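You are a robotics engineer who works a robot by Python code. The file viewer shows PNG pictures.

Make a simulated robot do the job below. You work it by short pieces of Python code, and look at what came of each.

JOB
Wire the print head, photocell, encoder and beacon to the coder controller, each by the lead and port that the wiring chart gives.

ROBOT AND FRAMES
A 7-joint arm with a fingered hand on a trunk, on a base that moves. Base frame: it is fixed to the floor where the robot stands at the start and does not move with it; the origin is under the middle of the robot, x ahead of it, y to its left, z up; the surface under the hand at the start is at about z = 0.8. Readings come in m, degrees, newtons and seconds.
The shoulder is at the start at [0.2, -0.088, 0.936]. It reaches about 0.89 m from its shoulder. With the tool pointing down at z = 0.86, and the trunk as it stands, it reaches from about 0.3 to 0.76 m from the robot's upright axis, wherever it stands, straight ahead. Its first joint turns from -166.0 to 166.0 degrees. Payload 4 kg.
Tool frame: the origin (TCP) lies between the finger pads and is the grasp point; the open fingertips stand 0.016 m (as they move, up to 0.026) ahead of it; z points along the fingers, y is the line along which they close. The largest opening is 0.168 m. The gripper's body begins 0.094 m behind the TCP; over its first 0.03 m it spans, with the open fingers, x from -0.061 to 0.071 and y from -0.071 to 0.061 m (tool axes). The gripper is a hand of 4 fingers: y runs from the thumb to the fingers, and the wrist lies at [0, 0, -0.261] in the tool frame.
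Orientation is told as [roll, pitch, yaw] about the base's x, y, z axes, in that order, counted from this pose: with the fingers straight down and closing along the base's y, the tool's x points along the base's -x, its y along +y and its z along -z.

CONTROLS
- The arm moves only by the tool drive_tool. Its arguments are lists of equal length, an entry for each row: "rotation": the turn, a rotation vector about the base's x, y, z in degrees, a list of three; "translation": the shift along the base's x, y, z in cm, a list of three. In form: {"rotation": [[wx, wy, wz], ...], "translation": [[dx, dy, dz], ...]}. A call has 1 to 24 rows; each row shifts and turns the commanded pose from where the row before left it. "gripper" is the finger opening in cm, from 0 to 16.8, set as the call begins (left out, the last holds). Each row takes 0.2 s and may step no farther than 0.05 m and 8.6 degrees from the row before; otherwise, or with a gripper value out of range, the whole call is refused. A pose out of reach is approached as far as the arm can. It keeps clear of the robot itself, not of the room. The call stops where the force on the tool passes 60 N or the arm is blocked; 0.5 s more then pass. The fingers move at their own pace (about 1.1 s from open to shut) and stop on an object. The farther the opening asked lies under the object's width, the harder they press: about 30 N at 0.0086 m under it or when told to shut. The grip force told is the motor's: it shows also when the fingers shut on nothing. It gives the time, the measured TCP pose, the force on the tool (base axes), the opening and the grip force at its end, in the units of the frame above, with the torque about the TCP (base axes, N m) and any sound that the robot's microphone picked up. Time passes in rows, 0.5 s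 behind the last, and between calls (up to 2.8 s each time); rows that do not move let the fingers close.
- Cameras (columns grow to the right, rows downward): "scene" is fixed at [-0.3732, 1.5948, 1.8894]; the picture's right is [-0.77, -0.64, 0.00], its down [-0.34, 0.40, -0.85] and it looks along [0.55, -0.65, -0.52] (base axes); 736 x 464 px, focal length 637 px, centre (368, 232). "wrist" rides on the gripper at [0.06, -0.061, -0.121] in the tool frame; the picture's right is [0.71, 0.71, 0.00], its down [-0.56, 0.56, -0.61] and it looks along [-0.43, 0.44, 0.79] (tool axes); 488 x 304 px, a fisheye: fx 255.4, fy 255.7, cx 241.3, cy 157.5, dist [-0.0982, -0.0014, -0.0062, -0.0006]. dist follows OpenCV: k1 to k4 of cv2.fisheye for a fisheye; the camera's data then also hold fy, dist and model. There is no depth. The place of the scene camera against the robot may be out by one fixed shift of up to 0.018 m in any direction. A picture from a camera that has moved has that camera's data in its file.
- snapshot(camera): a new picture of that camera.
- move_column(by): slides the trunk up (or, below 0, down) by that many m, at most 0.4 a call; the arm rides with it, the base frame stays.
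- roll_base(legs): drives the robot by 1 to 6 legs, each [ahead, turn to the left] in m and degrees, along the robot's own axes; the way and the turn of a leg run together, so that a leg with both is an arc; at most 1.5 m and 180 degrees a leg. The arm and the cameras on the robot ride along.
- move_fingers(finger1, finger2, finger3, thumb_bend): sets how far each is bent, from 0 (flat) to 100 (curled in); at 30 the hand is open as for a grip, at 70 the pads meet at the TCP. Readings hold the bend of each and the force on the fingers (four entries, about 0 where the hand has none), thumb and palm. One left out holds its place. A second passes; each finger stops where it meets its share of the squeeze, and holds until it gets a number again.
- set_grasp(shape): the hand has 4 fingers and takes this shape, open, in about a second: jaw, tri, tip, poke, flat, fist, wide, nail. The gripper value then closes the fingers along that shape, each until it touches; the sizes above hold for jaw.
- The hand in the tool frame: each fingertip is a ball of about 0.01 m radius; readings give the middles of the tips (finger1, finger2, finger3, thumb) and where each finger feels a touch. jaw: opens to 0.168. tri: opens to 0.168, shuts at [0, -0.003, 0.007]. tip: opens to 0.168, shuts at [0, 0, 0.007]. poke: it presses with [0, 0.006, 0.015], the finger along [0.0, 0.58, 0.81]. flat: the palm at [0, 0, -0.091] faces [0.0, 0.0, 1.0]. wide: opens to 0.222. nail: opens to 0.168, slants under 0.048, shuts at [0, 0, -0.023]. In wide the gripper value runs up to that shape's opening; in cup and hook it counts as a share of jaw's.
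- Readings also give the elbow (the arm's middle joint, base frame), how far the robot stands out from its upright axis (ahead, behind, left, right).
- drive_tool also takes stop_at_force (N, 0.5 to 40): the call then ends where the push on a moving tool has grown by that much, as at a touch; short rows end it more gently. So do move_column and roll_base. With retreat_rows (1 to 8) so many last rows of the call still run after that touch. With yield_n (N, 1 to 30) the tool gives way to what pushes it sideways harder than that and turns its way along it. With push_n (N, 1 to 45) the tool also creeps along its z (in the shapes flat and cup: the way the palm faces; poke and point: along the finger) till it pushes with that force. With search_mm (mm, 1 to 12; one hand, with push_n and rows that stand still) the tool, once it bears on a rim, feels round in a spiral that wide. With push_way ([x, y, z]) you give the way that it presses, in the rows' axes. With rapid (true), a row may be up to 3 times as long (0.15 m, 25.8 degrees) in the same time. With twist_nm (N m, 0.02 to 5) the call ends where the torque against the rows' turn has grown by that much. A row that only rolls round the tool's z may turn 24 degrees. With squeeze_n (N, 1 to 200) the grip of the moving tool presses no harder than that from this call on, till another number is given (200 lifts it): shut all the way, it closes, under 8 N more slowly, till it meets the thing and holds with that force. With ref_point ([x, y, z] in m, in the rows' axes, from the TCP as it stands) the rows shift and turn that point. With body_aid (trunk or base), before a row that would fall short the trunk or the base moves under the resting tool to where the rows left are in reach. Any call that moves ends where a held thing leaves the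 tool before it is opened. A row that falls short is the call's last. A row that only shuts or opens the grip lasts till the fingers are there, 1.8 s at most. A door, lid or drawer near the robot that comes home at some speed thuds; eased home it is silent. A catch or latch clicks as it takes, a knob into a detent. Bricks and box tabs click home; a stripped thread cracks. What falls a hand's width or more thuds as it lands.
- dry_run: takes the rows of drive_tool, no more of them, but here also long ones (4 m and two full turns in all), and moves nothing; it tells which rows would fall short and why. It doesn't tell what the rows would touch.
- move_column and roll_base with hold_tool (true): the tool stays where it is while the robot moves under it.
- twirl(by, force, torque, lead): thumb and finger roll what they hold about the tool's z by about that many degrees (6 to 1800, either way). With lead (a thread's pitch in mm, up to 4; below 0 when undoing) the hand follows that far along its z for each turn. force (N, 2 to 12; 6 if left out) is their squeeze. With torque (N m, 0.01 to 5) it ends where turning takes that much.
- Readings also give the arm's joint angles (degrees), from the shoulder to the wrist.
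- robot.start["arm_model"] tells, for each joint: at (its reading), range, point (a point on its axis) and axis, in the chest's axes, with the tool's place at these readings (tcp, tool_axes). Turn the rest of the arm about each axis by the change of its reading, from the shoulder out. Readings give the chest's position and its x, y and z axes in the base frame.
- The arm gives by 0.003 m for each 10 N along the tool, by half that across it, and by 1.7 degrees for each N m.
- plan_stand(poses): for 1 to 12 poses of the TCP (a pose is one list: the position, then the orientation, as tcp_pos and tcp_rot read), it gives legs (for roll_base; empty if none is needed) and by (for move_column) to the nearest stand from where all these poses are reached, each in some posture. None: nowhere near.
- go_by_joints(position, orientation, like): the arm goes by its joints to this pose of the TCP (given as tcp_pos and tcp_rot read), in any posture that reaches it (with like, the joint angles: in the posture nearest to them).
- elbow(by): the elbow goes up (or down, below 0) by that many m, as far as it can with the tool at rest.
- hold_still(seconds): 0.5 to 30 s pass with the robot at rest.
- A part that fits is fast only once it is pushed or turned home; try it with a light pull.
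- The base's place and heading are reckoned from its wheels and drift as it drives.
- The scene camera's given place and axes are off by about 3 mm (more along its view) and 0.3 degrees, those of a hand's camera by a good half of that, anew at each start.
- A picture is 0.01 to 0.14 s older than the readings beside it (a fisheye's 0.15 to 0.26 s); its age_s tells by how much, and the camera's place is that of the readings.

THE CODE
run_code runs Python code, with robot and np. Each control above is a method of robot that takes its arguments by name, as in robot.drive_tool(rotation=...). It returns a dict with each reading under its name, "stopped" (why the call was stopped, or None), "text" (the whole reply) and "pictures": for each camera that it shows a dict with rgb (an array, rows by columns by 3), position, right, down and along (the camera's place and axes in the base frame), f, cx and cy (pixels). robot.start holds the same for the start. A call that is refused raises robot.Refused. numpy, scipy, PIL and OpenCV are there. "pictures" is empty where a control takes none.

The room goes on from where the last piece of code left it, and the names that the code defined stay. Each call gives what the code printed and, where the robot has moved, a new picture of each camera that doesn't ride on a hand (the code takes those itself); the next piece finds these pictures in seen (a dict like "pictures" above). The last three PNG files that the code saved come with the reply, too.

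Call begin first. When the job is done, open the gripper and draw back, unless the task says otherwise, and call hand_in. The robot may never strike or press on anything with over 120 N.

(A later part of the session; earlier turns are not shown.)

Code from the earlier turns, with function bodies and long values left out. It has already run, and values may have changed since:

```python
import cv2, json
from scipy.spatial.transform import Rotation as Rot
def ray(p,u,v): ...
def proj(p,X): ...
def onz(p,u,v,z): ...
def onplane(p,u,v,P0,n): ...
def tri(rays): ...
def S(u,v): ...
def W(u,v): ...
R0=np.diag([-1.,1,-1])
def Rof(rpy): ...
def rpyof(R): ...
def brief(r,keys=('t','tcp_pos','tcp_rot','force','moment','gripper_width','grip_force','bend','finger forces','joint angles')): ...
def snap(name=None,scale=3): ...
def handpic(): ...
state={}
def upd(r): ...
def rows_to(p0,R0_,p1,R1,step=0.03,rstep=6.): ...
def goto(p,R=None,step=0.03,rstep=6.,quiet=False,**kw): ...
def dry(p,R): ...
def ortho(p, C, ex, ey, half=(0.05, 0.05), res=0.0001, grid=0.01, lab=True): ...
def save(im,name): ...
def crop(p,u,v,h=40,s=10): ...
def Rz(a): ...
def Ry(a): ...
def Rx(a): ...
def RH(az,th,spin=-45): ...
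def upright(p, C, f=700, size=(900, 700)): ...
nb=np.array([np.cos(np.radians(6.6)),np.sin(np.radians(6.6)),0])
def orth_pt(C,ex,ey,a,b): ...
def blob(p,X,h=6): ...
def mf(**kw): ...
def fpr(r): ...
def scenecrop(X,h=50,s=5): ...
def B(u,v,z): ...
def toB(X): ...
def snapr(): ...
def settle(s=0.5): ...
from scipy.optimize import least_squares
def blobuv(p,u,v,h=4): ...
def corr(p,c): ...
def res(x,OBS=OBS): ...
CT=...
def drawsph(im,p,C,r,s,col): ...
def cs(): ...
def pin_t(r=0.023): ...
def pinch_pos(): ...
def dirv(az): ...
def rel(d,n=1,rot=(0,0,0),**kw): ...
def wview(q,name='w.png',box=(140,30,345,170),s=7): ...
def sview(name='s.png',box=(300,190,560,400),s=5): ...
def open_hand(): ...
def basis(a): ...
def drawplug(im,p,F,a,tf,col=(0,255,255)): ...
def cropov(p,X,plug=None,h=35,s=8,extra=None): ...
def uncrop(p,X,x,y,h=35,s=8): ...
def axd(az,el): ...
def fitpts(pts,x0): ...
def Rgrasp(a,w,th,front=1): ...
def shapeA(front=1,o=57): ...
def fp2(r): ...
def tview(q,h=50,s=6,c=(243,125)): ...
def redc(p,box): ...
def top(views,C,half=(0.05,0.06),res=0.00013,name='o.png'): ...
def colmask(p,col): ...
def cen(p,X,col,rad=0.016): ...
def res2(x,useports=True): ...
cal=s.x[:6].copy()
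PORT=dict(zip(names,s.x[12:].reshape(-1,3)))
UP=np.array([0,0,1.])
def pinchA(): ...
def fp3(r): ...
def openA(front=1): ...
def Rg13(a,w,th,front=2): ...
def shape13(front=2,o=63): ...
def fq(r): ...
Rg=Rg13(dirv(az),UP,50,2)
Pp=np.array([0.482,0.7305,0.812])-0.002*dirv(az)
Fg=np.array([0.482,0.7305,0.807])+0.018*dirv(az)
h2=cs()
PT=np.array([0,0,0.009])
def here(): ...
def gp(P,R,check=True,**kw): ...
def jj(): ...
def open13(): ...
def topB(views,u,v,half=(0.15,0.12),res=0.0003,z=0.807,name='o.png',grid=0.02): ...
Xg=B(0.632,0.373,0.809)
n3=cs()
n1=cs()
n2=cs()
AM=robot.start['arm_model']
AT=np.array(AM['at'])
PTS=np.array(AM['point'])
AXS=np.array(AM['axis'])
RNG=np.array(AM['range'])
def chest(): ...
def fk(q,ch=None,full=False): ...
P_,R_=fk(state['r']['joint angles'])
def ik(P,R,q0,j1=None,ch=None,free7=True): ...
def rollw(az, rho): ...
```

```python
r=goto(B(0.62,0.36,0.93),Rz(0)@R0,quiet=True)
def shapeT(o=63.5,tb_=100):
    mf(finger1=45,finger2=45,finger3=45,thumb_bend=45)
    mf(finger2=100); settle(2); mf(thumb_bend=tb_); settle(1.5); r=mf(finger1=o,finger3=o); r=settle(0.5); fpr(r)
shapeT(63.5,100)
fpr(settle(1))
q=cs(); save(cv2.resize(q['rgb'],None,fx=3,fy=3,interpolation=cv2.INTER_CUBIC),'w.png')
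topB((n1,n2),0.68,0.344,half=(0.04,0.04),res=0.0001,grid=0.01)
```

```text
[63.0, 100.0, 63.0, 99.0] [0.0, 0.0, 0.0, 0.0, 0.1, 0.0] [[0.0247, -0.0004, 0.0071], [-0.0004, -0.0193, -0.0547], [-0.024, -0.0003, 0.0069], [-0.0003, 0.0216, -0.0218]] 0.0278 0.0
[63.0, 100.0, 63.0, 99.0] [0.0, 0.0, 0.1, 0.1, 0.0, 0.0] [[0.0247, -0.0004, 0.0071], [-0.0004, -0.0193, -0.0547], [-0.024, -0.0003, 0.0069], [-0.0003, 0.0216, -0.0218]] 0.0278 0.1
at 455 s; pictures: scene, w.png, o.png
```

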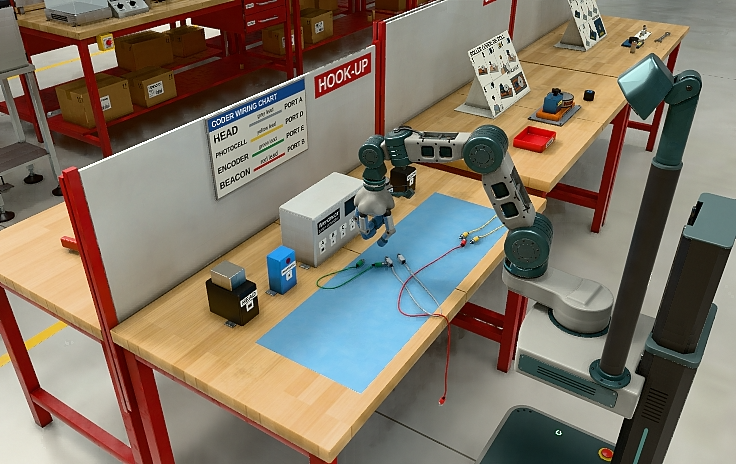

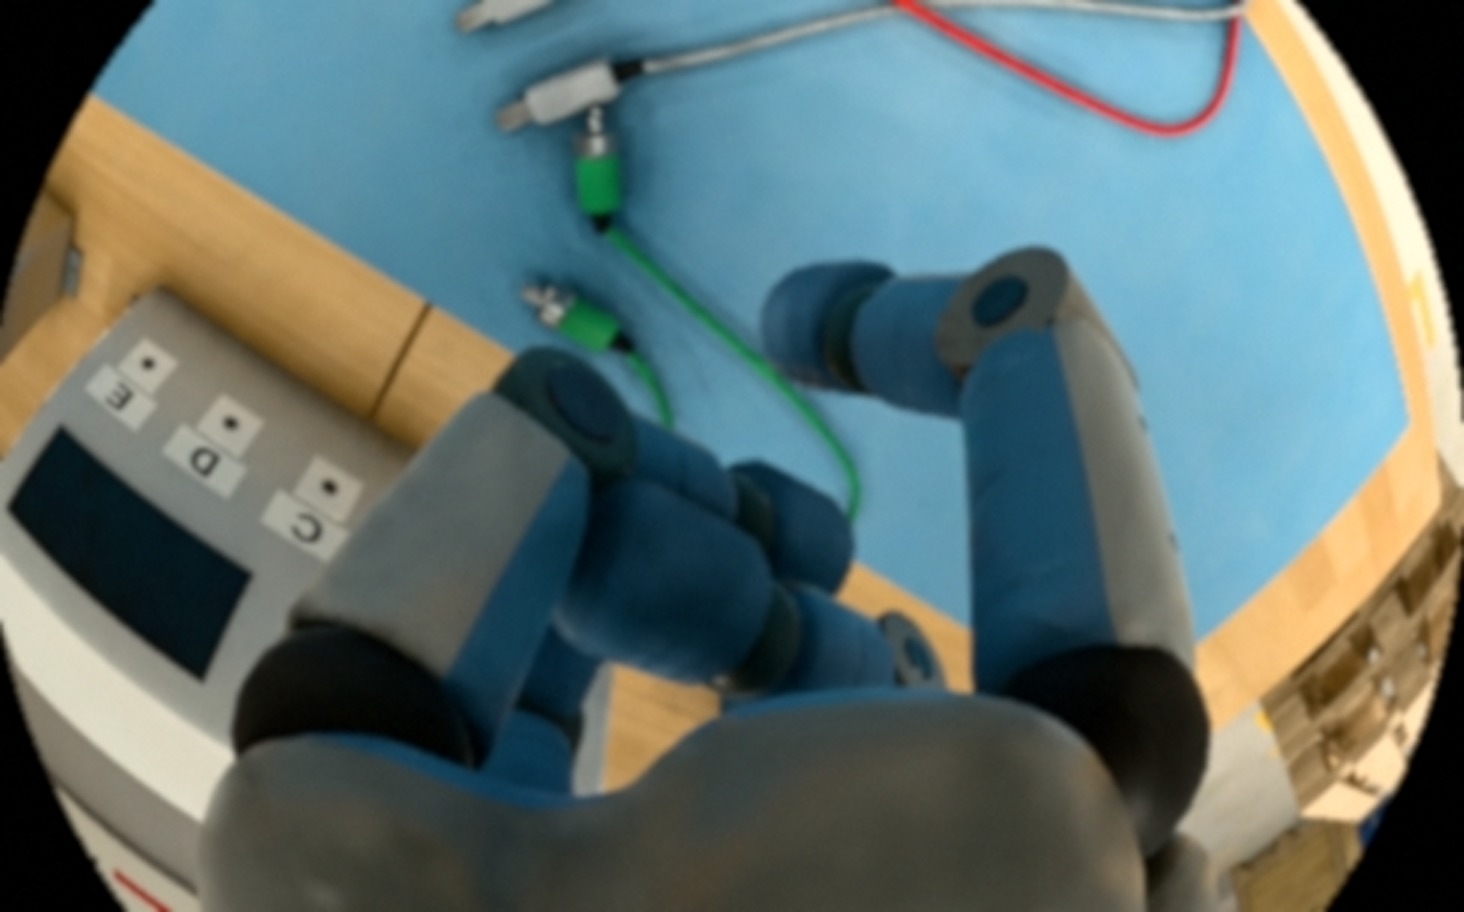

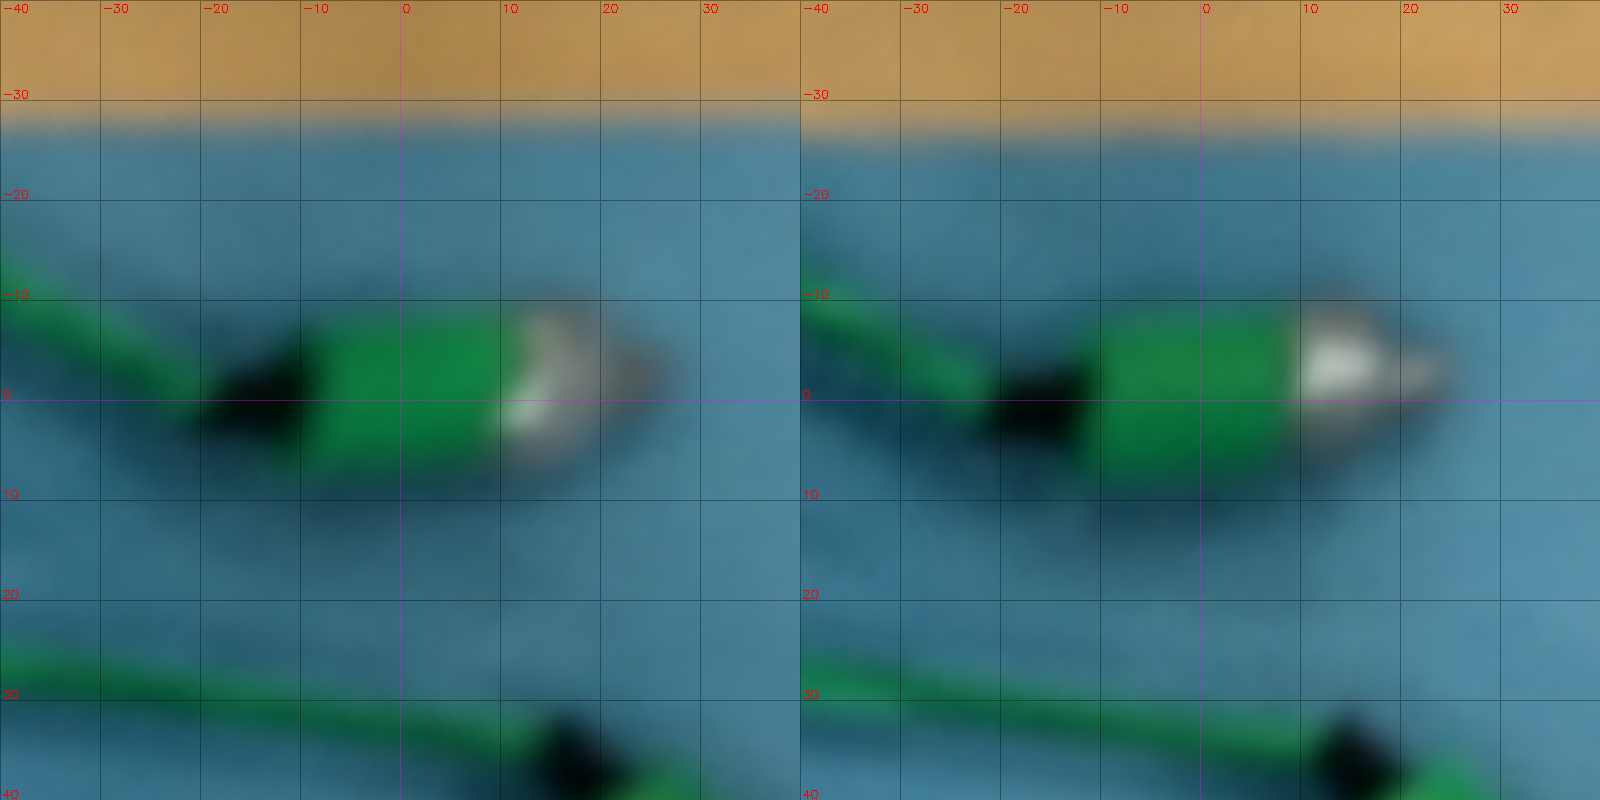

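```python
PT=np.array([0,0,0.009])
def hover(C,az,th=42,o=65.5,h=0.03):
    global Rg,Pp,Fg,Ag
    Ag=dirv(az); Rg=Rg13(Ag,UP,th,0); C=np.array(C,float)
    Pp=C-0.002*Ag; Pp[2]=0.8105; Fg=C+0.018*Ag; Fg[2]=0.807
    gp(Pp+[0,0,h+0.03],Rg); mf(finger1=o,finger3=o)
    gp(Pp+[0,0,h],Rg,step=0.01); settle(); jj()
    return cs()
h1=hover(B(0.6807,0.3442,0.807),-79)
gp(Pp+[0,0,0.014],Rg,step=0.01,stop_at_force=2); settle(); h2=cs(); print(here()-Pp)
save(np.hstack([cropov(c,Pp,(Fg,Ag),h=60,s=6) for c in (h1,h2)]),'o.png')
```

```text
DRY: would fall short: row 4, 5, 6 (row 4: the arm can't take that pose from this posture; short by 0.015 m and 7.0 degrees; no clear posture reaches the last pose from here; it does with the base 0.1 m ahead and 0.0 to the left; it does with the tool turned by [12.0, -6.0, 7.0] degrees about the base axes; with body_aid the robot looks for a place from which the rows are in reach)
Traceback (most recent call last):
  File "code52", line 10, in <module>
    h1=hover(B(0.6807,0.3442,0.807),-79)
  File "code52", line 7, in hover
    gp(Pp+[0,0,h+0.03],Rg); mf(finger1=o,finger3=o)
    ~~^^^^^^^^^^^^^^^^^^^^
  File "code45", line 7, in gp
    print('DRY:',t.split('\n')[0]); raise RuntimeError('not in reach')
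                                    ^^^^^^^^^^^^^^^^^^^^^^^^^^^^^^^^^^
RuntimeError: not in reach
at 455 s; pictures: scene
```

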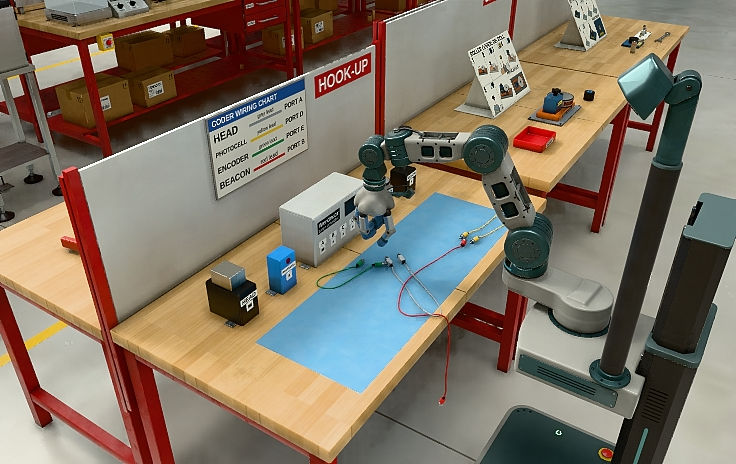

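```python
C=B(0.6807,0.3442,0.807)
for th in (30,33,36):
    Rg=Rg13(dirv(-79),UP,th,0)
    print(th,dry(C+[0,0,0.03]-Rg@PT,Rg).split('\n')[0])
    for j1 in (-60,-40,-20,0):
        q_,e=ik(C-Rg@PT,Rg,np.array([j1,-j1,30,90,30,45,-100.]),j1); print('   ',q_.round(0),round(e,1))
CTc=corr(CT,cal)
# joint discs on the finger sides, about 0.012 off the finger's plane
print('thumb knuckle',onplane(CTc,*W(578,405),[0.012,0,0],[1,0,0]))
print('f1 knuckle',onplane(CTc,*W(1000,300),[0,-0.012,0],[0,1,0]))
print('f2 knuckle',onplane(CTc,*W(910,655),[0.012,0,0],[1,0,0]))
```

```text
30 would fall short: row 5 (row 5: the arm can't take that pose from this posture; short by 0.012 m and 3.0 degrees; the last pose is in reach with the trunk moved by 0.05 m; with body_aid the robot looks for a place from which the rows are in reach)
    [ -52.   37.   69.   37.   67.   58. -143.] 7.7
    [ -39.   20.   68.   40.   72.   59. -143.] 1.9
    [ -20.   -5.   62.   53.   67.   60. -130.] 0.0
    [  -2.  -29.   66.   44.   76.   63. -135.] 2.6
33 would fall short: row 5 (row 5: the arm can't take that pose from this posture; short by 0.022 m and 7.0 degrees; the last pose is in reach with the trunk moved by 0.05 m; with body_aid the robot looks for a place from which the rows are in reach)
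    [ -51.   34.   70.   37.   70.   55. -144.] 8.2
    [ -38.   17.   69.   39.   75.   57. -143.] 2.9
    [ -20.   -7.   68.   42.   79.   59. -141.] 0.8
    [  -4.  -29.   67.   43.   79.   60. -136.] 4.0
36 would fall short: row 4, 5 (row 4: the arm can't take that pose from this posture; short by 0.007 m and 2.0 degrees; no clear posture reaches the last pose from here; it does with the base 0.1 m ahead and 0.0 to the left; it does with the tool turned by [15.0, 3.0, 0.0] degrees about the base axes; with body_aid the robot looks for a place from which the rows are in reach)
    [ -51.   32.   72.   36.   73.   53. -144.] 8.8
    [ -38.   15.   71.   39.   77.   55. -144.] 4.0
    [ -20.   -8.   70.   41.   81.   57. -141.] 2.4
    [  -5.  -28.   69.   42.   82.   58. -138.] 5.3
thumb knuckle [ 0.012  -0.0363 -0.042 ]
f1 knuckle [ 0.0594 -0.012  -0.0435]
f2 knuckle [ 0.012   0.0349 -0.0419]
at 455 s; pictures: scene
```

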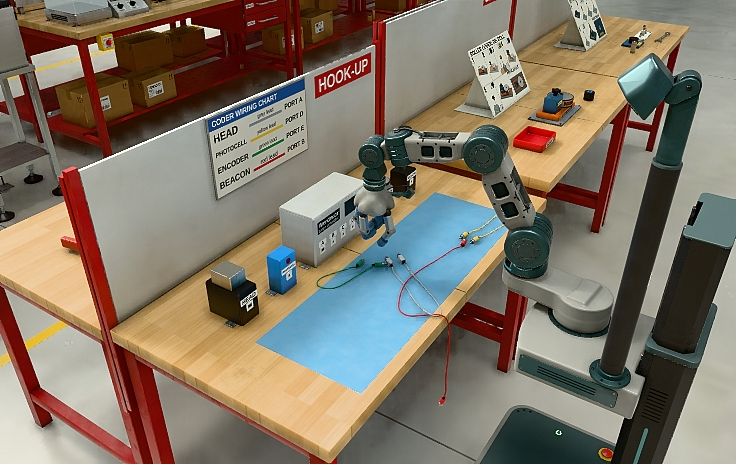

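```python
r=goto(B(0.55,0.36,0.98),Rz(0)@R0,quiet=True)
r=upd(robot.move_column(by=0.07)); print(r['chest position'],r['trunk travel left (down, up)'],r['stopped'])
r=upd(robot.roll_base(legs=[[0.08,0]])); print(r['robot x, y, heading'],r['stopped'],r['stands out']); jj()
r=gp(B(0.66,0.34,0.90),Rz(0)@R0); settle(); n1=cs()
r=gp(B(0.67,0.35,0.88),Rg13(dirv(-79),UP,20,0)); settle(); n2=cs(); jj(); print(state['r']['chest position'])
topB((n1,n2),0.68,0.344,half=(0.04,0.04),res=0.0001,grid=0.01)
```

```text
[-0.0432, 0.2763, 1.0832] [-0.567, 0.023] None
[0.0396, 0.2852, 6.7] None [0.633, 0.259, 0.267, 0.267]
J [8.7, -26.0, 6.8, 96.1, 0.2, 77.5, -66.4] elbow [0.3201, 0.3159, 1.3427] pinchB [0.6298 0.3584 1.0413]
J [2.0, -32.0, 32.3, 98.3, 31.6, 54.1, -89.5] elbow [0.4013, 0.4124, 1.2859] pinchB [0.6698 0.3504 0.8801]
[0.037, 0.2861, 1.0831]
at 462 s; pictures: scene, o.png
```

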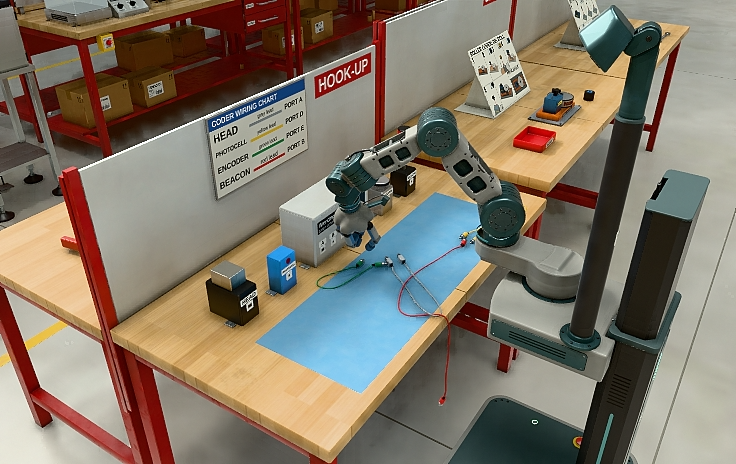

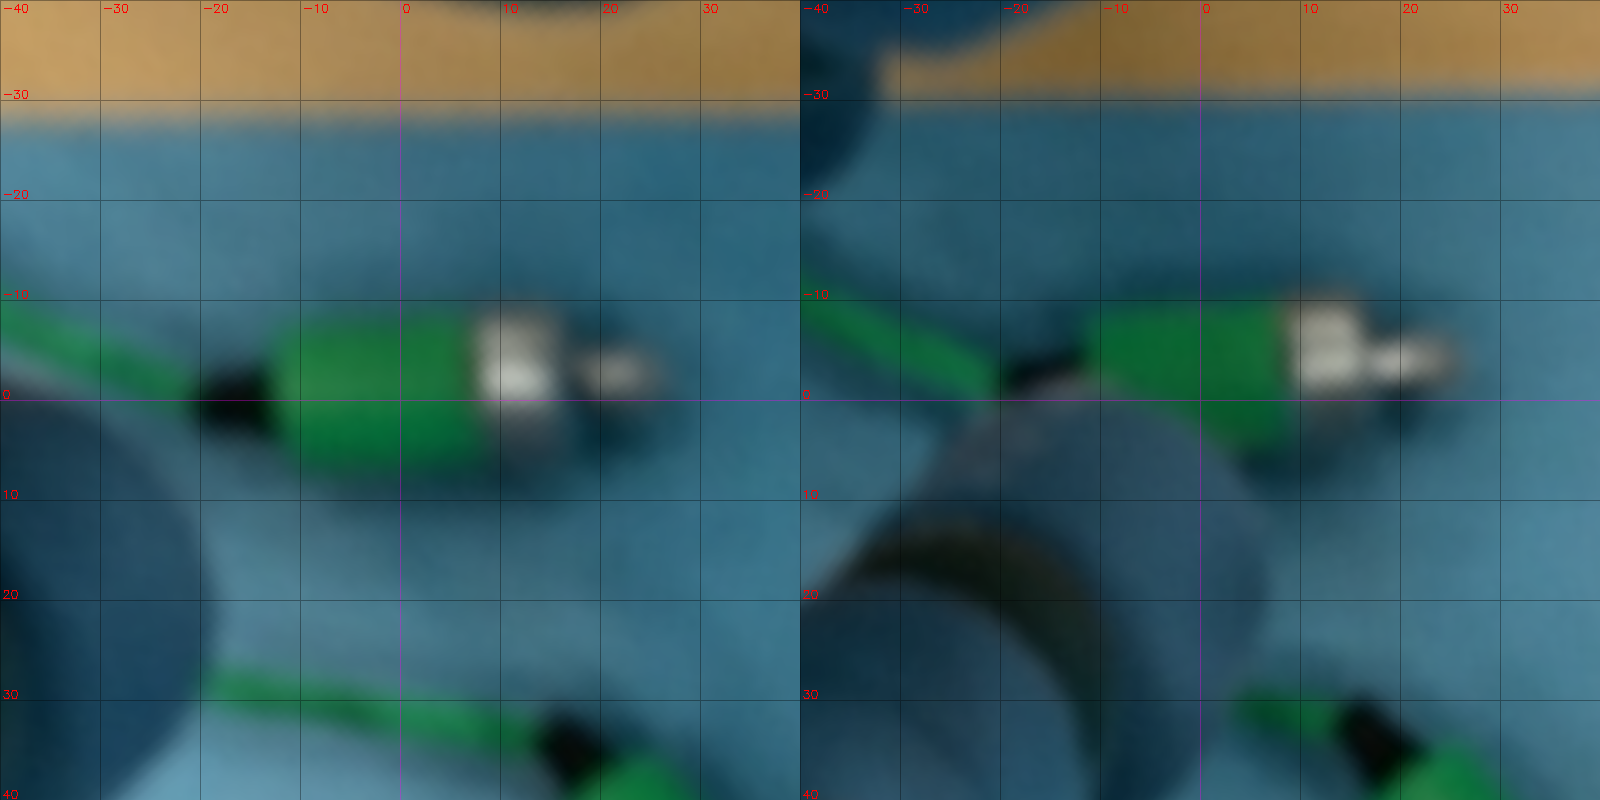

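```python
TH=38
h1=hover(B(0.6817,0.345,0.807),-79,th=TH)
AZP=7.15; AP=dirv(AZP); LP=np.cross(UP,AP)
def Rport(rho,th=None): return Rg13(AP,rollw(AZP,rho),th or TH,0)
gp(B(0.68,0.30,0.865),Rg13(dirv(-40),rollw(-40,-12),TH,0)); jj()
RE=Rport(-30)
gp(PORT['E']-0.06*AP+0.003*UP,RE); jj(); settle(); p1=cs()
gp(PORT['E']-0.035*AP,RE,step=0.01,stop_at_force=2); jj(); settle(); p2=cs()
gp(PORT['E']-0.019*AP,RE,step=0.004,stop_at_force=2); jj(); fq(settle()); p3=cs()
gp(PORT['E']-0.06*AP,RE,step=0.01)
save(np.hstack([cropov(c,PORT['E'],None,h=50,s=6,extra=[PORT['E'],PORT['D']]) for c in (p1,p2,p3)]),'o.png')
save(cropov(h1,Pp,(Fg,Ag),h=60,s=6),'o2.png')
```

```text
J [-8.1, -29.2, 51.8, 86.2, 55.0, 50.9, -98.6] elbow [0.4244, 0.4934, 1.2176] pinchB [0.6826 0.3464 0.8392]
J [11.1, -50.9, 23.4, 133.7, 37.2, 6.6, -99.3] elbow [0.3582, 0.3767, 1.3098] pinchB [0.6791 0.3003 0.8644]
J [79.6, -68.6, 45.8, 100.1, -30.7, -3.0, -172.2] elbow [0.3605, 0.1184, 1.2426] pinchB [0.7219 0.1863 0.8532]
J [76.4, -65.1, 48.7, 94.6, -30.9, -0.2, -171.1] elbow [0.3756, 0.12, 1.2356] pinchB [0.7462 0.1841 0.8494]
J [74.2, -63.3, 50.4, 91.7, -30.7, 0.1, -169.9] elbow [0.3848, 0.1191, 1.2284] pinchB [0.7638 0.1862 0.8478]
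t=474.0 f1=(20.0,6.9) f3=(-19.8,7.1) F=0.0,0.1 oth=0.0,0.1 grip=0.0 ext=[0.1, -0.7, 0.6] touch=None,None
at 475 s; pictures: scene, o.png, o2.png
```

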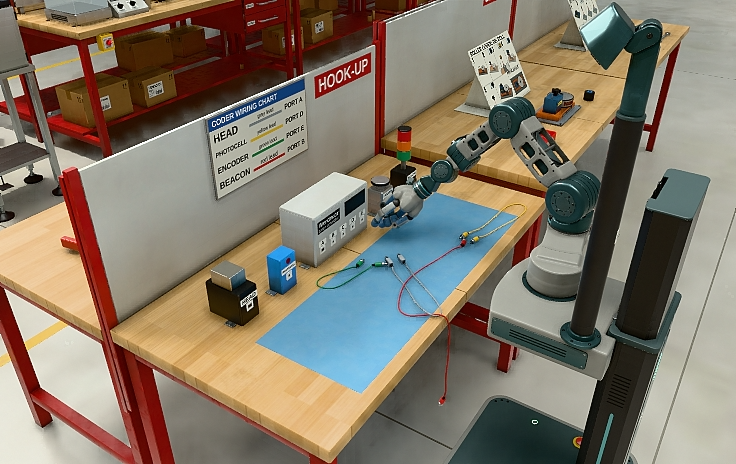

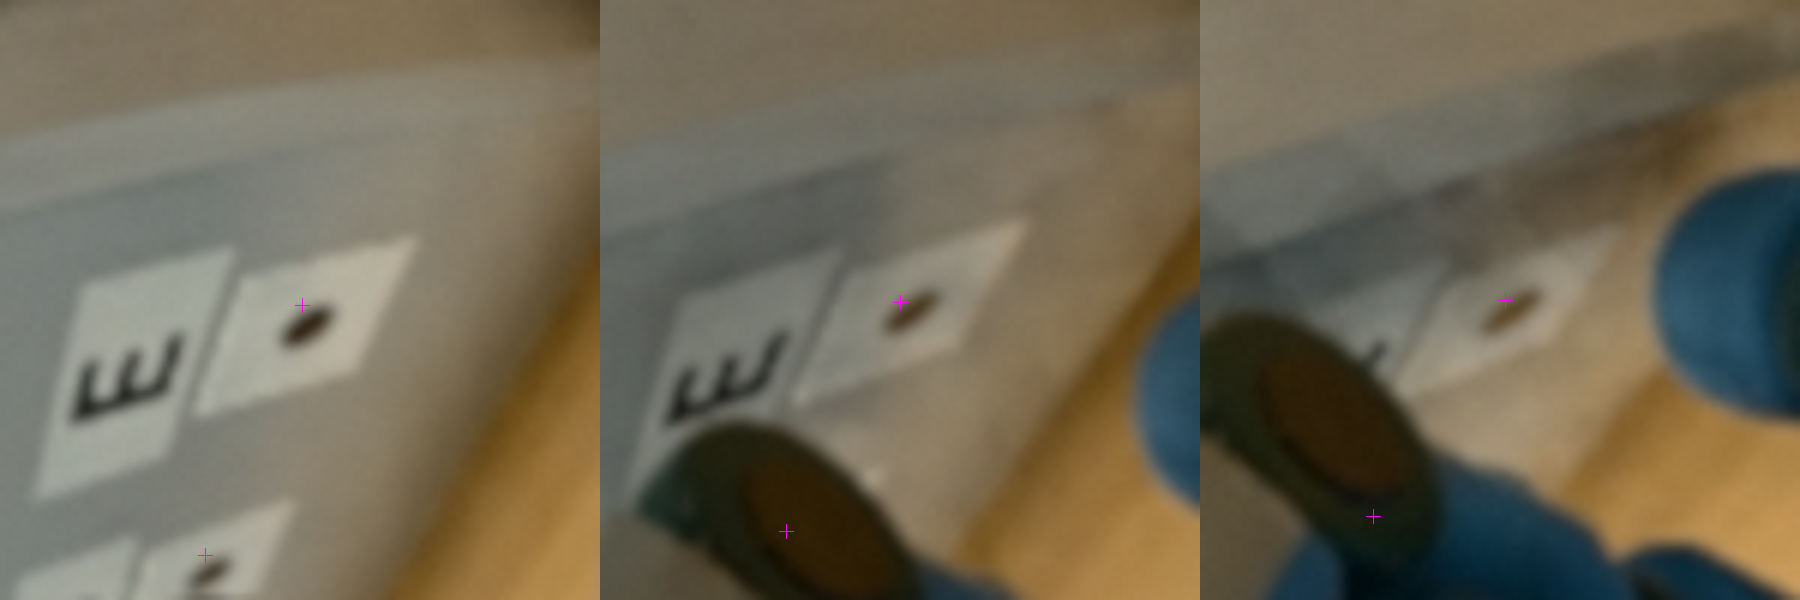

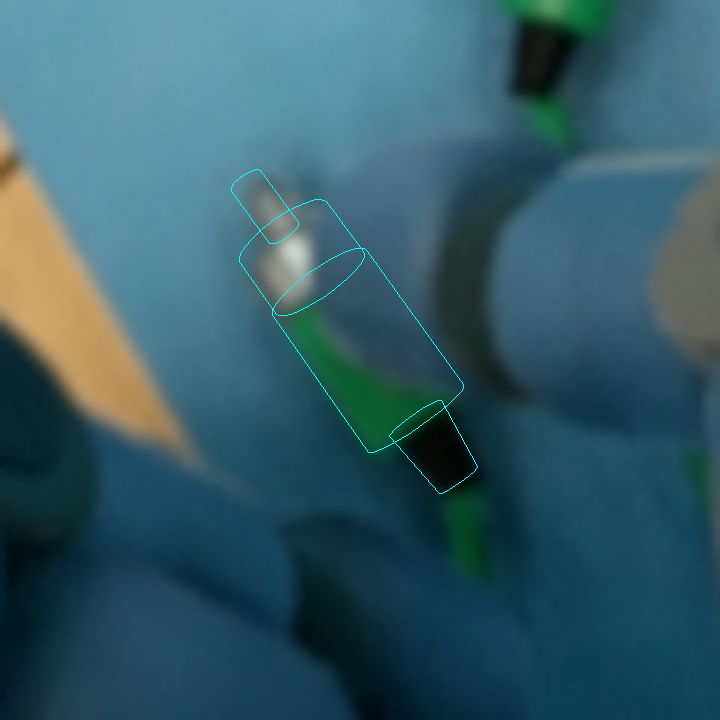

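```python
def holeuv(p,X,h=5):
    u,v=proj(p,X); return blobuv(p,u,v,h)
def retri(name,vs,h=5):
    rs=[ray(p,*holeuv(p,PORT[name],h)) for p in vs]; X,e=tri(rs); print(name,'new',toB(X),'shift',toB(X-PORT[name])*1000,np.round(np.array(e)*1000,1)); return X
RE=Rport(-36)
gp(PORT['E']-0.09*AP+0.02*UP,Rport(-40,60)); jj(); settle(); p4=cs()
gp(B(0.68,0.27,0.87),Rg13(dirv(-30),rollw(-30,-15),55,0)); jj(); settle(); p5=cs()
gp(B(0.68,0.30,0.865),Rg13(dirv(-40),rollw(-40,-12),TH,0)); settle(); p6=cs()
save(np.hstack([cropov(c,PORT['E'],None,h=50,s=6,extra=[PORT['E'],PORT['D']]) for c in (p4,p5,p6)]),'o.png')
XE=retri('E',[p1,p2,p4,p5,p6])
```

```text
J [101.3, -91.1, 50.0, 107.9, -36.1, -36.1, -172.3] elbow [0.306, 0.1144, 1.2091] pinchB [0.6914 0.1858 0.8677]
J [68.8, -118.3, 48.1, 103.1, 54.3, 5.1, -103.4] elbow [0.2966, 0.3262, 1.2244] pinchB [0.6801 0.2694 0.8686]
Traceback (most recent call last):
  File "code56", line 11, in <module>
    XE=retri('E',[p1,p2,p4,p5,p6])
  File "code56", line 5, in retri
    rs=[ray(p,*holeuv(p,PORT[name],h)) for p in vs]; X,e=tri(rs); print(name,'new',toB(X),'shift',toB(X-PORT[name])*1000,np.round(np.array(e)*1000,1)); return X
               ~~~~~~^^^^^^^^^^^^^^^^
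  File "code56", line 3, in holeuv
    u,v=proj(p,X); return blobuv(p,u,v,h)
                          ~~~~~~^^^^^^^^^
  File "code15", line 16, in blobuv
    bg=np.percentile(g,80); wgt=np.clip(bg-g-0.3*(bg-g.min()),0,None)
IndexError: index -1 is out of bounds for axis 0 with size 0
at 481 s; pictures: scene, o.png
```

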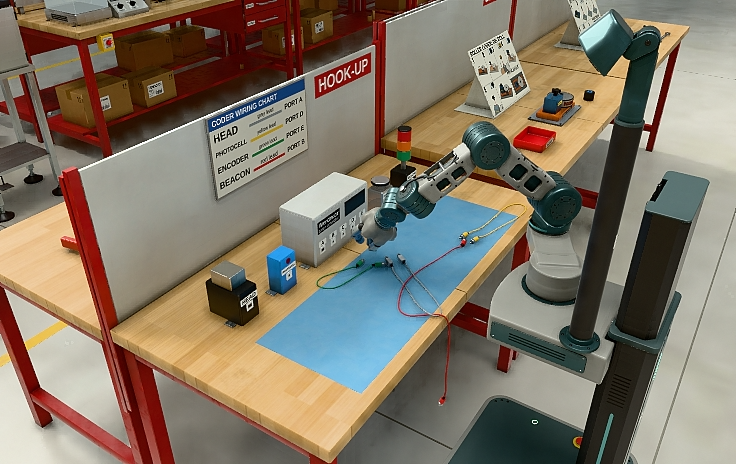

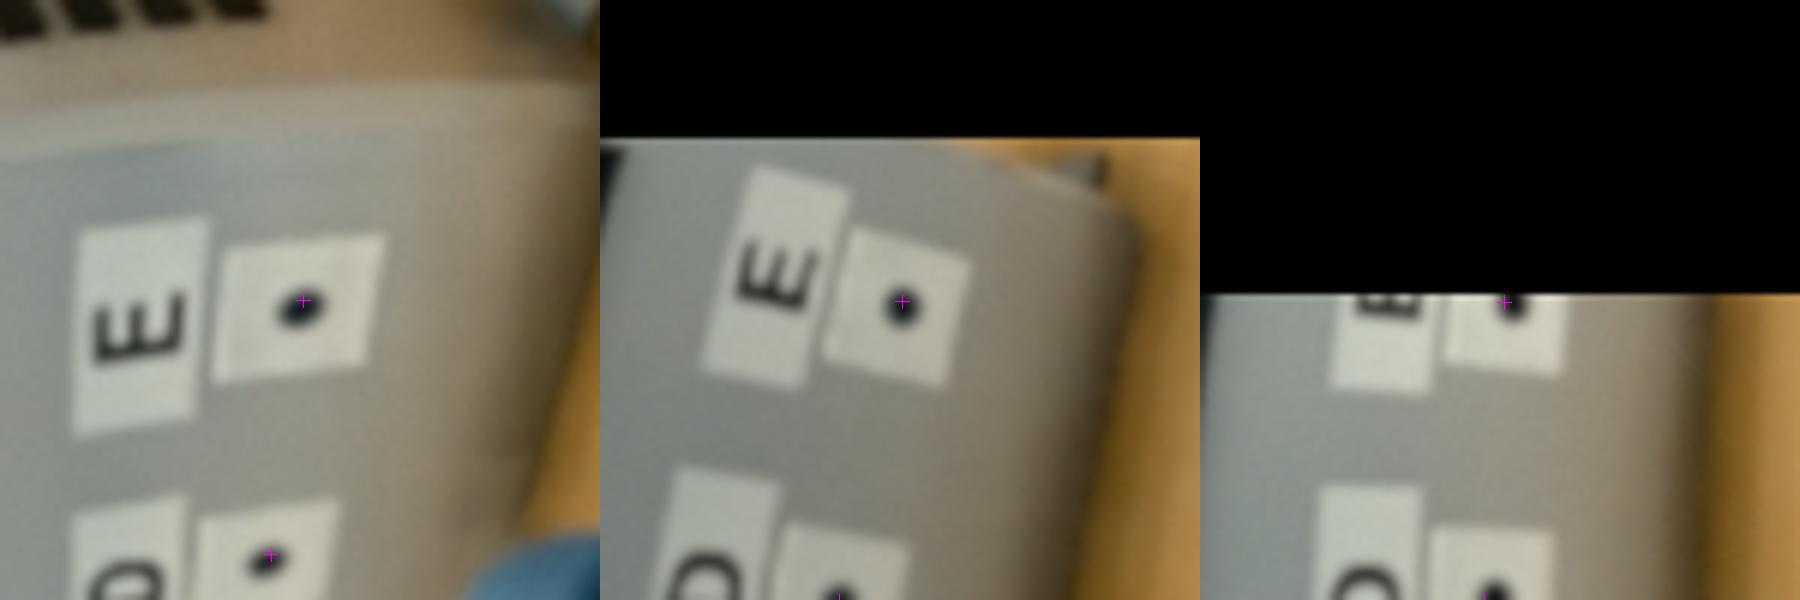

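```python
XE=retri('E',[p1,p2,p3,p4,p5],6)
h1=hover(B(0.6817,0.3460,0.807),-79,th=TH,o=66)
gp(Pp+[0,0,0.012],Rg,step=0.01,stop_at_force=2); settle(); h2=cs(); print(here()-Pp)
save(np.hstack([cropov(c,Pp,(Fg,Ag),h=50,s=7) for c in (h1,h2)]),'o.png')
```

```text
E new [0.7807 0.1871 0.8485] shift [-0.7781  1.1638 -0.2277] [1.4 1.  1.2 0.6 0.4]
J [12.7, -56.9, 62.4, 67.5, 67.1, 58.8, -106.9] elbow [0.4176, 0.4684, 1.1808] pinchB [0.6818 0.3474 0.8404]
[-0.0014 -0.0006  0.0135]
at 487 s; pictures: scene, o.png
```

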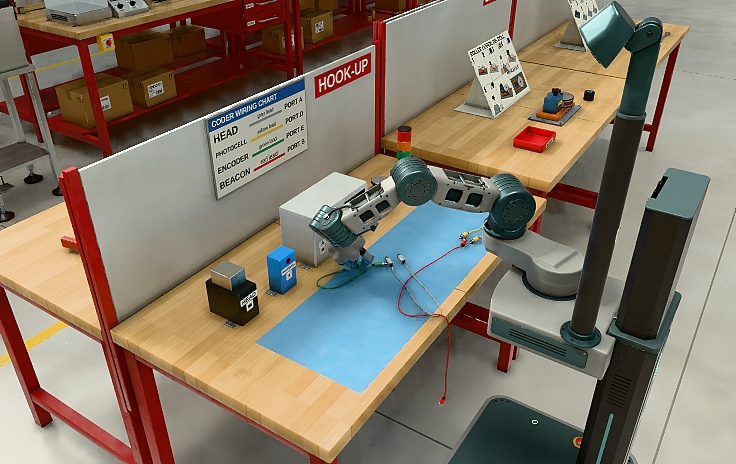

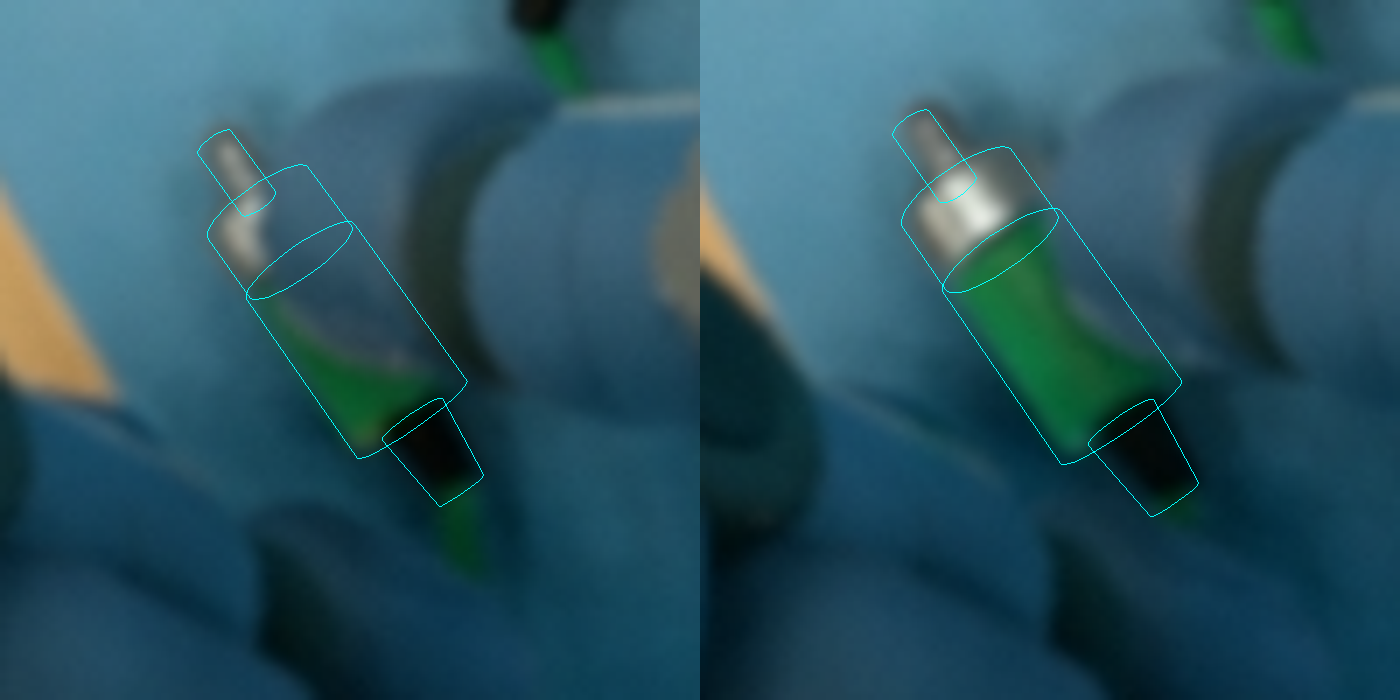

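```python
def held(r): return min(r['finger forces'][0],r['finger forces'][2])>0.8
def touchdown(dxy=(0,0,0)):
    d=Pp-here(); d[2]=-0.008; rel(d+np.array(dxy),n=2,stop_at_force=2)
    r=rel([0,0,-0.010],n=12,stop_at_force=1.6); fq(r); print('at',(here()-Pp)*1000)
    return r
touchdown()
fq(mf(finger1=67.4,finger3=67.4)); r=mf(finger1=68.3,finger3=68.3); fq(r)
g0=cs()
r=rel([0,0,0.012],n=3); fq(r); g1=cs()
assert held(r)
r=gp(B(0.68,0.30,0.86),Rg13(dirv(-40),rollw(-40,-15),TH,0),step=0.02); fq(r); assert held(r)
r=gp(XE-0.06*AP+0.003*RE@[0,-np.sin(np.radians(TH)),-np.cos(np.radians(TH))],RE,step=0.02); fq(r); jj(); assert held(r)
g2=cs()
WV=rollw(AZP,-36)
r=gp(XE-0.0385*AP+0.0035*WV,RE,step=0.01,stop_at_force=2); fq(r); g3=cs()
def inhand(q,fwd=0.020,off=0.0035,pitch=0,yaw=0):
    R=q['tR']; t=np.radians(TH); a=R@[0,-np.cos(t),np.sin(t)]; w=R@[0,-np.sin(t),-np.cos(t)]; l=np.cross(w,a)
    a2=a+np.tan(np.radians(pitch))*w+np.tan(np.radians(yaw))*l; a2/=np.linalg.norm(a2)
    return q['tp']+R@PT-off*w+fwd*a2,a2
save(np.vstack([np.hstack([cropov(c,inhand(c)[0],inhand(c),h=45,s=7,extra=[XE]) for c in cc]) for cc in ((g0,g1),(g2,g3))]),'o.png')
```

```text
t=490.5 f1=(17.4,6.8) f3=(-17.5,7.1) F=0.1,1.1 oth=0.1,0.0 grip=0.0 ext=[0.4, -0.1, 1.0] touch=None,[-0.0182, 0.0059, 0.0183] stopped in row 9: the force on the tool changed by as much as was asked; the commanded pose now lies on the row's line, as far along as the tool got
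at [1.0962 1.3703 0.279 ]
t=491.9 f1=(14.5,7.5) f3=(-18.5,6.2) F=0.7,0.2 oth=0.0,0.1 grip=0.4 ext=[-0.9, 0.3, 1.4] touch=[0.014, 0.005, 0.0166],None 
t=493.2 f1=(10.1,4.0) f3=(-17.7,6.9) F=1.3,2.1 oth=0.0,0.0 grip=1.1 ext=[0.1, 0.6, 1.6] touch=[0.0016, 0.001, 0.0078],[-0.0147, 0.004, 0.0128] 
t=494.6 f1=(14.1,7.2) f3=(-13.0,6.5) F=0.0,0.0 oth=0.1,0.0 grip=0.0 ext=[1.1, 0.3, 0.0] touch=None,None stopped in row 3: the held thing left the tool; the commanded pose is now the measured one
Traceback (most recent call last):
  File "code58", line 11, in <module>
    assert held(r)
           ~~~~^^^
AssertionError
at 495 s; pictures: scene
```

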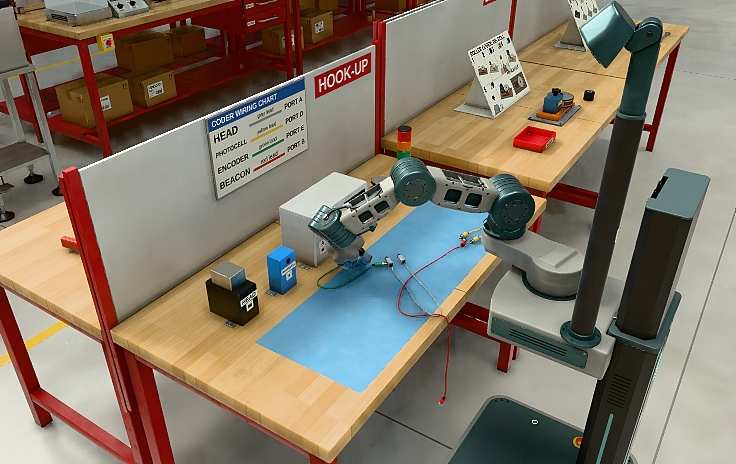

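```python
fq(mf(finger1=65,finger3=65))
TH=42
Rg=Rg13(Ag,UP,TH,0)
gp(Pp+[0,0,0.03],Rg,step=0.01); settle(); h1=cs()
gp(Pp+[0,0,0.014],Rg,step=0.01); settle(); h2=cs()
save(np.hstack([cropov(c,Pp,(Fg,Ag),h=45,s=7) for c in (g0,h1,h2)]),'o.png')
topB((h1,h2),0.68,0.344,half=(0.04,0.04),res=0.0001,grid=0.01,name='o2.png')
```

```text
t=495.5 f1=(19.9,6.7) f3=(-19.6,7.3) F=0.0,0.0 oth=0.0,0.0 grip=0.0 ext=[0.1, -0.3, 0.3] touch=None,None
at 499 s; pictures: scene, o.png, o2.png
```

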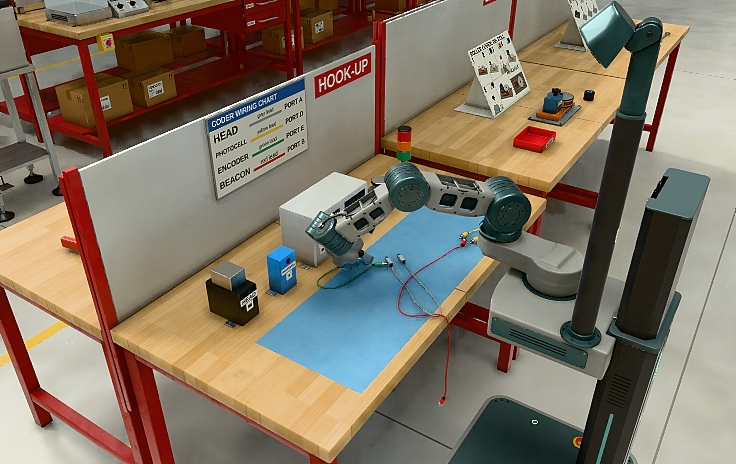

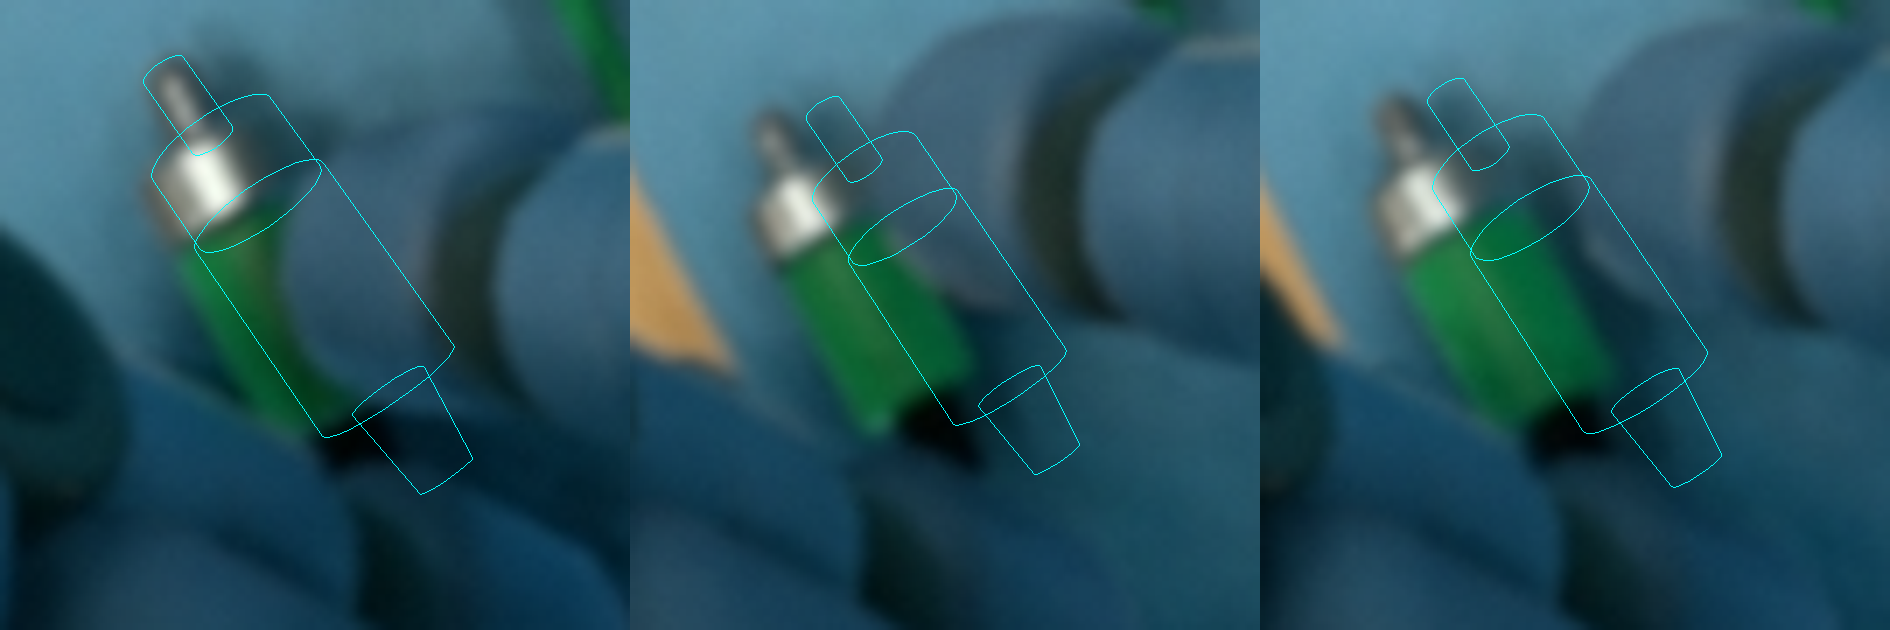

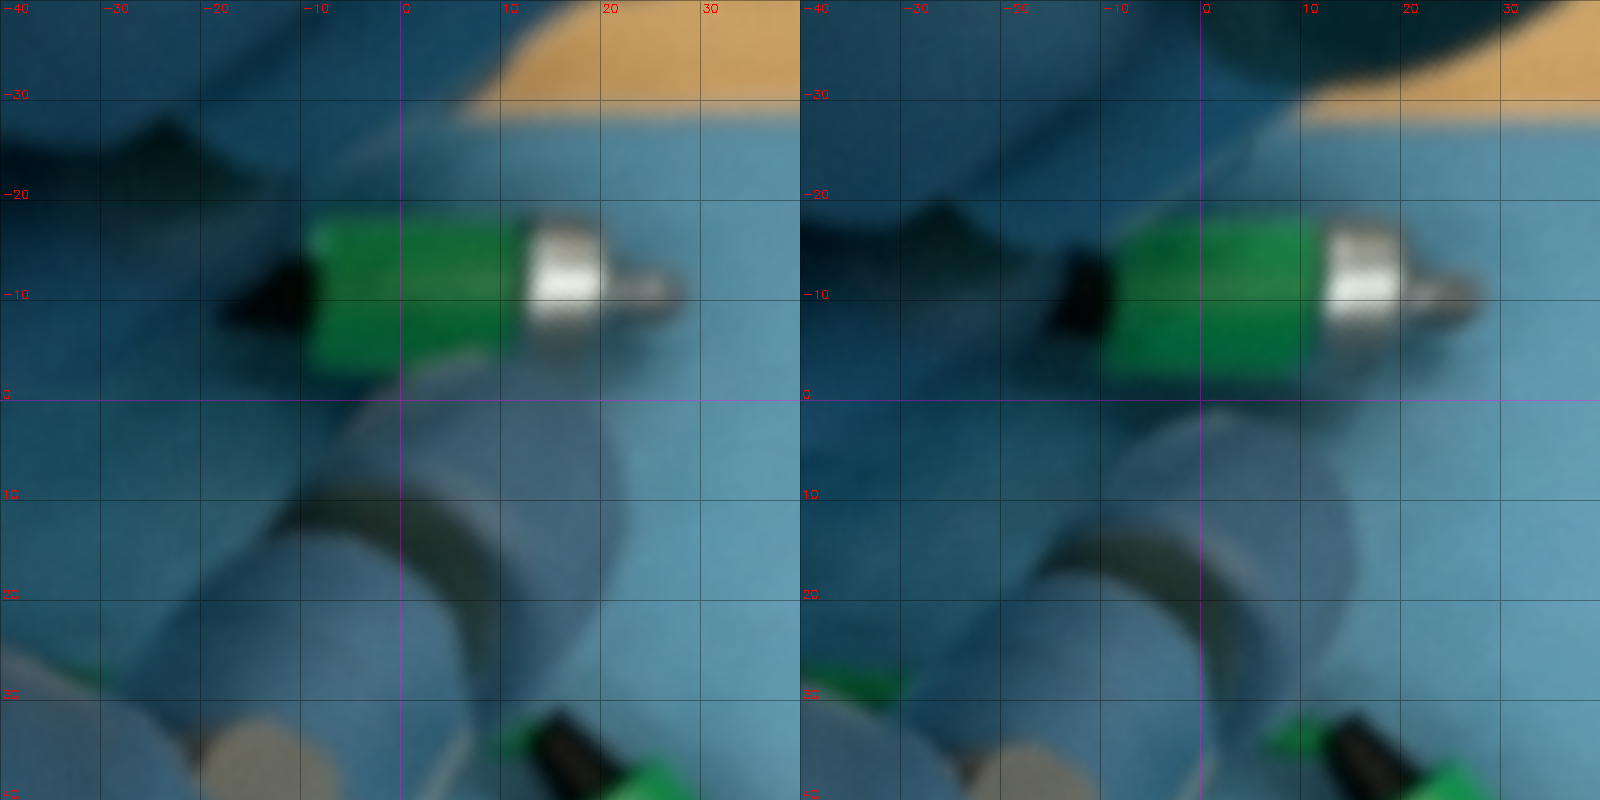

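```python
def setplug(C,az,th):
    global Rg,Pp,Fg,Ag
    Ag=dirv(az); Rg=Rg13(Ag,UP,th,0); C=np.array(C,float)
    Pp=C-0.002*Ag; Pp[2]=0.8105; Fg=C+0.018*Ag; Fg[2]=0.807
setplug(B(0.6905,0.343,0.807),-83.4,TH)
gp(Pp+[0,0,0.014],Rg,step=0.01); fq(mf(finger1=66,finger3=66))
touchdown()
for i in range(3):
    r=rel([0,0,0.0004]); fq(r); r2_=settle(); fq(r2_)
    if max(r2_['finger forces'][0],r2_['finger forces'][2],r['finger forces'][0],r['finger forces'][2])<0.35: break
print((here()-Pp)*1000)
g0=cs()
for b in (67.2,67.8,68.3):
    print(b); fq(mf(finger1=b,finger3=b)); fq(settle())
fq(settle())
g1=cs()
save(np.hstack([cropov(c,Pp,(Fg,Ag),h=45,s=7) for c in (g0,g1)]),'o.png')
```

```text
t=500.2 f1=(18.0,6.7) f3=(-18.0,7.0) F=0.0,0.1 oth=0.1,0.0 grip=0.1 ext=[0.0, -0.3, -0.6] touch=None,None 
t=503.7 f1=(18.0,6.7) f3=(-18.0,7.0) F=0.3,0.1 oth=0.0,0.0 grip=0.4 ext=[-0.2, -0.2, 1.1] touch=[0.0195, 0.0061, 0.0178],None stopped in row 11: the force on the tool changed by as much as was asked; the commanded pose now lies on the row's line, as far along as the tool got
at [ 0.3122 -0.5493  0.6012]
t=504.0 f1=(18.0,6.7) f3=(-18.0,7.0) F=0.3,0.1 oth=0.1,0.0 grip=0.2 ext=[0.4, 0.7, 1.2] touch=[0.0184, 0.0057, 0.0176],None 
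t=504.5 f1=(17.3,7.2) f3=(-18.0,7.0) F=0.5,0.0 oth=0.0,0.0 grip=0.4 ext=[0.0, 0.3, 0.6] touch=[0.0182, 0.0062, 0.0181],None 
t=505.2 f1=(18.2,6.8) f3=(-18.0,7.0) F=0.0,0.0 oth=0.1,0.1 grip=0.0 ext=[0.1, 0.8, 0.1] touch=None,None 
t=505.7 f1=(18.2,6.8) f3=(-18.0,7.0) F=0.0,0.0 oth=0.0,0.0 grip=0.1 ext=[0.4, -0.5, 0.7] touch=None,None 
[0.7122 0.3507 1.8012]
67.2
t=506.6 f1=(15.9,7.3) f3=(-16.7,7.0) F=0.0,0.0 oth=0.0,0.0 grip=0.0 ext=[-0.2, -0.2, 0.2] touch=None,None 
t=507.1 f1=(15.9,7.3) f3=(-16.7,7.0) F=0.0,0.0 oth=0.0,0.0 grip=0.0 ext=[0.3, 0.1, -0.3] touch=None,None 
67.8
t=508.0 f1=(15.9,7.3) f3=(-16.7,7.0) F=0.0,0.0 oth=0.1,0.1 grip=0.0 ext=[-0.1, -0.5, -0.9] touch=None,None 
t=508.5 f1=(15.9,7.3) f3=(-16.7,7.0) F=0.1,0.0 oth=0.1,0.1 grip=0.1 ext=[0.0, 0.4, -0.4] touch=None,None 
68.3
t=509.8 f1=(13.5,7.4) f3=(-14.1,7.0) F=2.0,2.1 oth=0.0,0.0 grip=2.1 ext=[0.4, 0.9, 0.8] touch=[0.0061, 0.0017, 0.01],[-0.0057, 0.0016, 0.0094] 
t=510.3 f1=(14.0,6.7) f3=(-13.1,6.8) F=1.9,2.1 oth=0.0,0.0 grip=2.2 ext=[0.5, 0.3, 0.6] touch=[0.0069, 0.002, 0.0087],[-0.0058, 0.002, 0.0093] 
t=510.8 f1=(14.0,6.7) f3=(-13.1,6.8) F=1.8,2.2 oth=0.1,0.0 grip=2.0 ext=[0.4, 0.2, -0.6] touch=[0.007, 0.0022, 0.0086],[-0.0065, 0.0017, 0.009]
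at 511 s; pictures: scene, o.png
```

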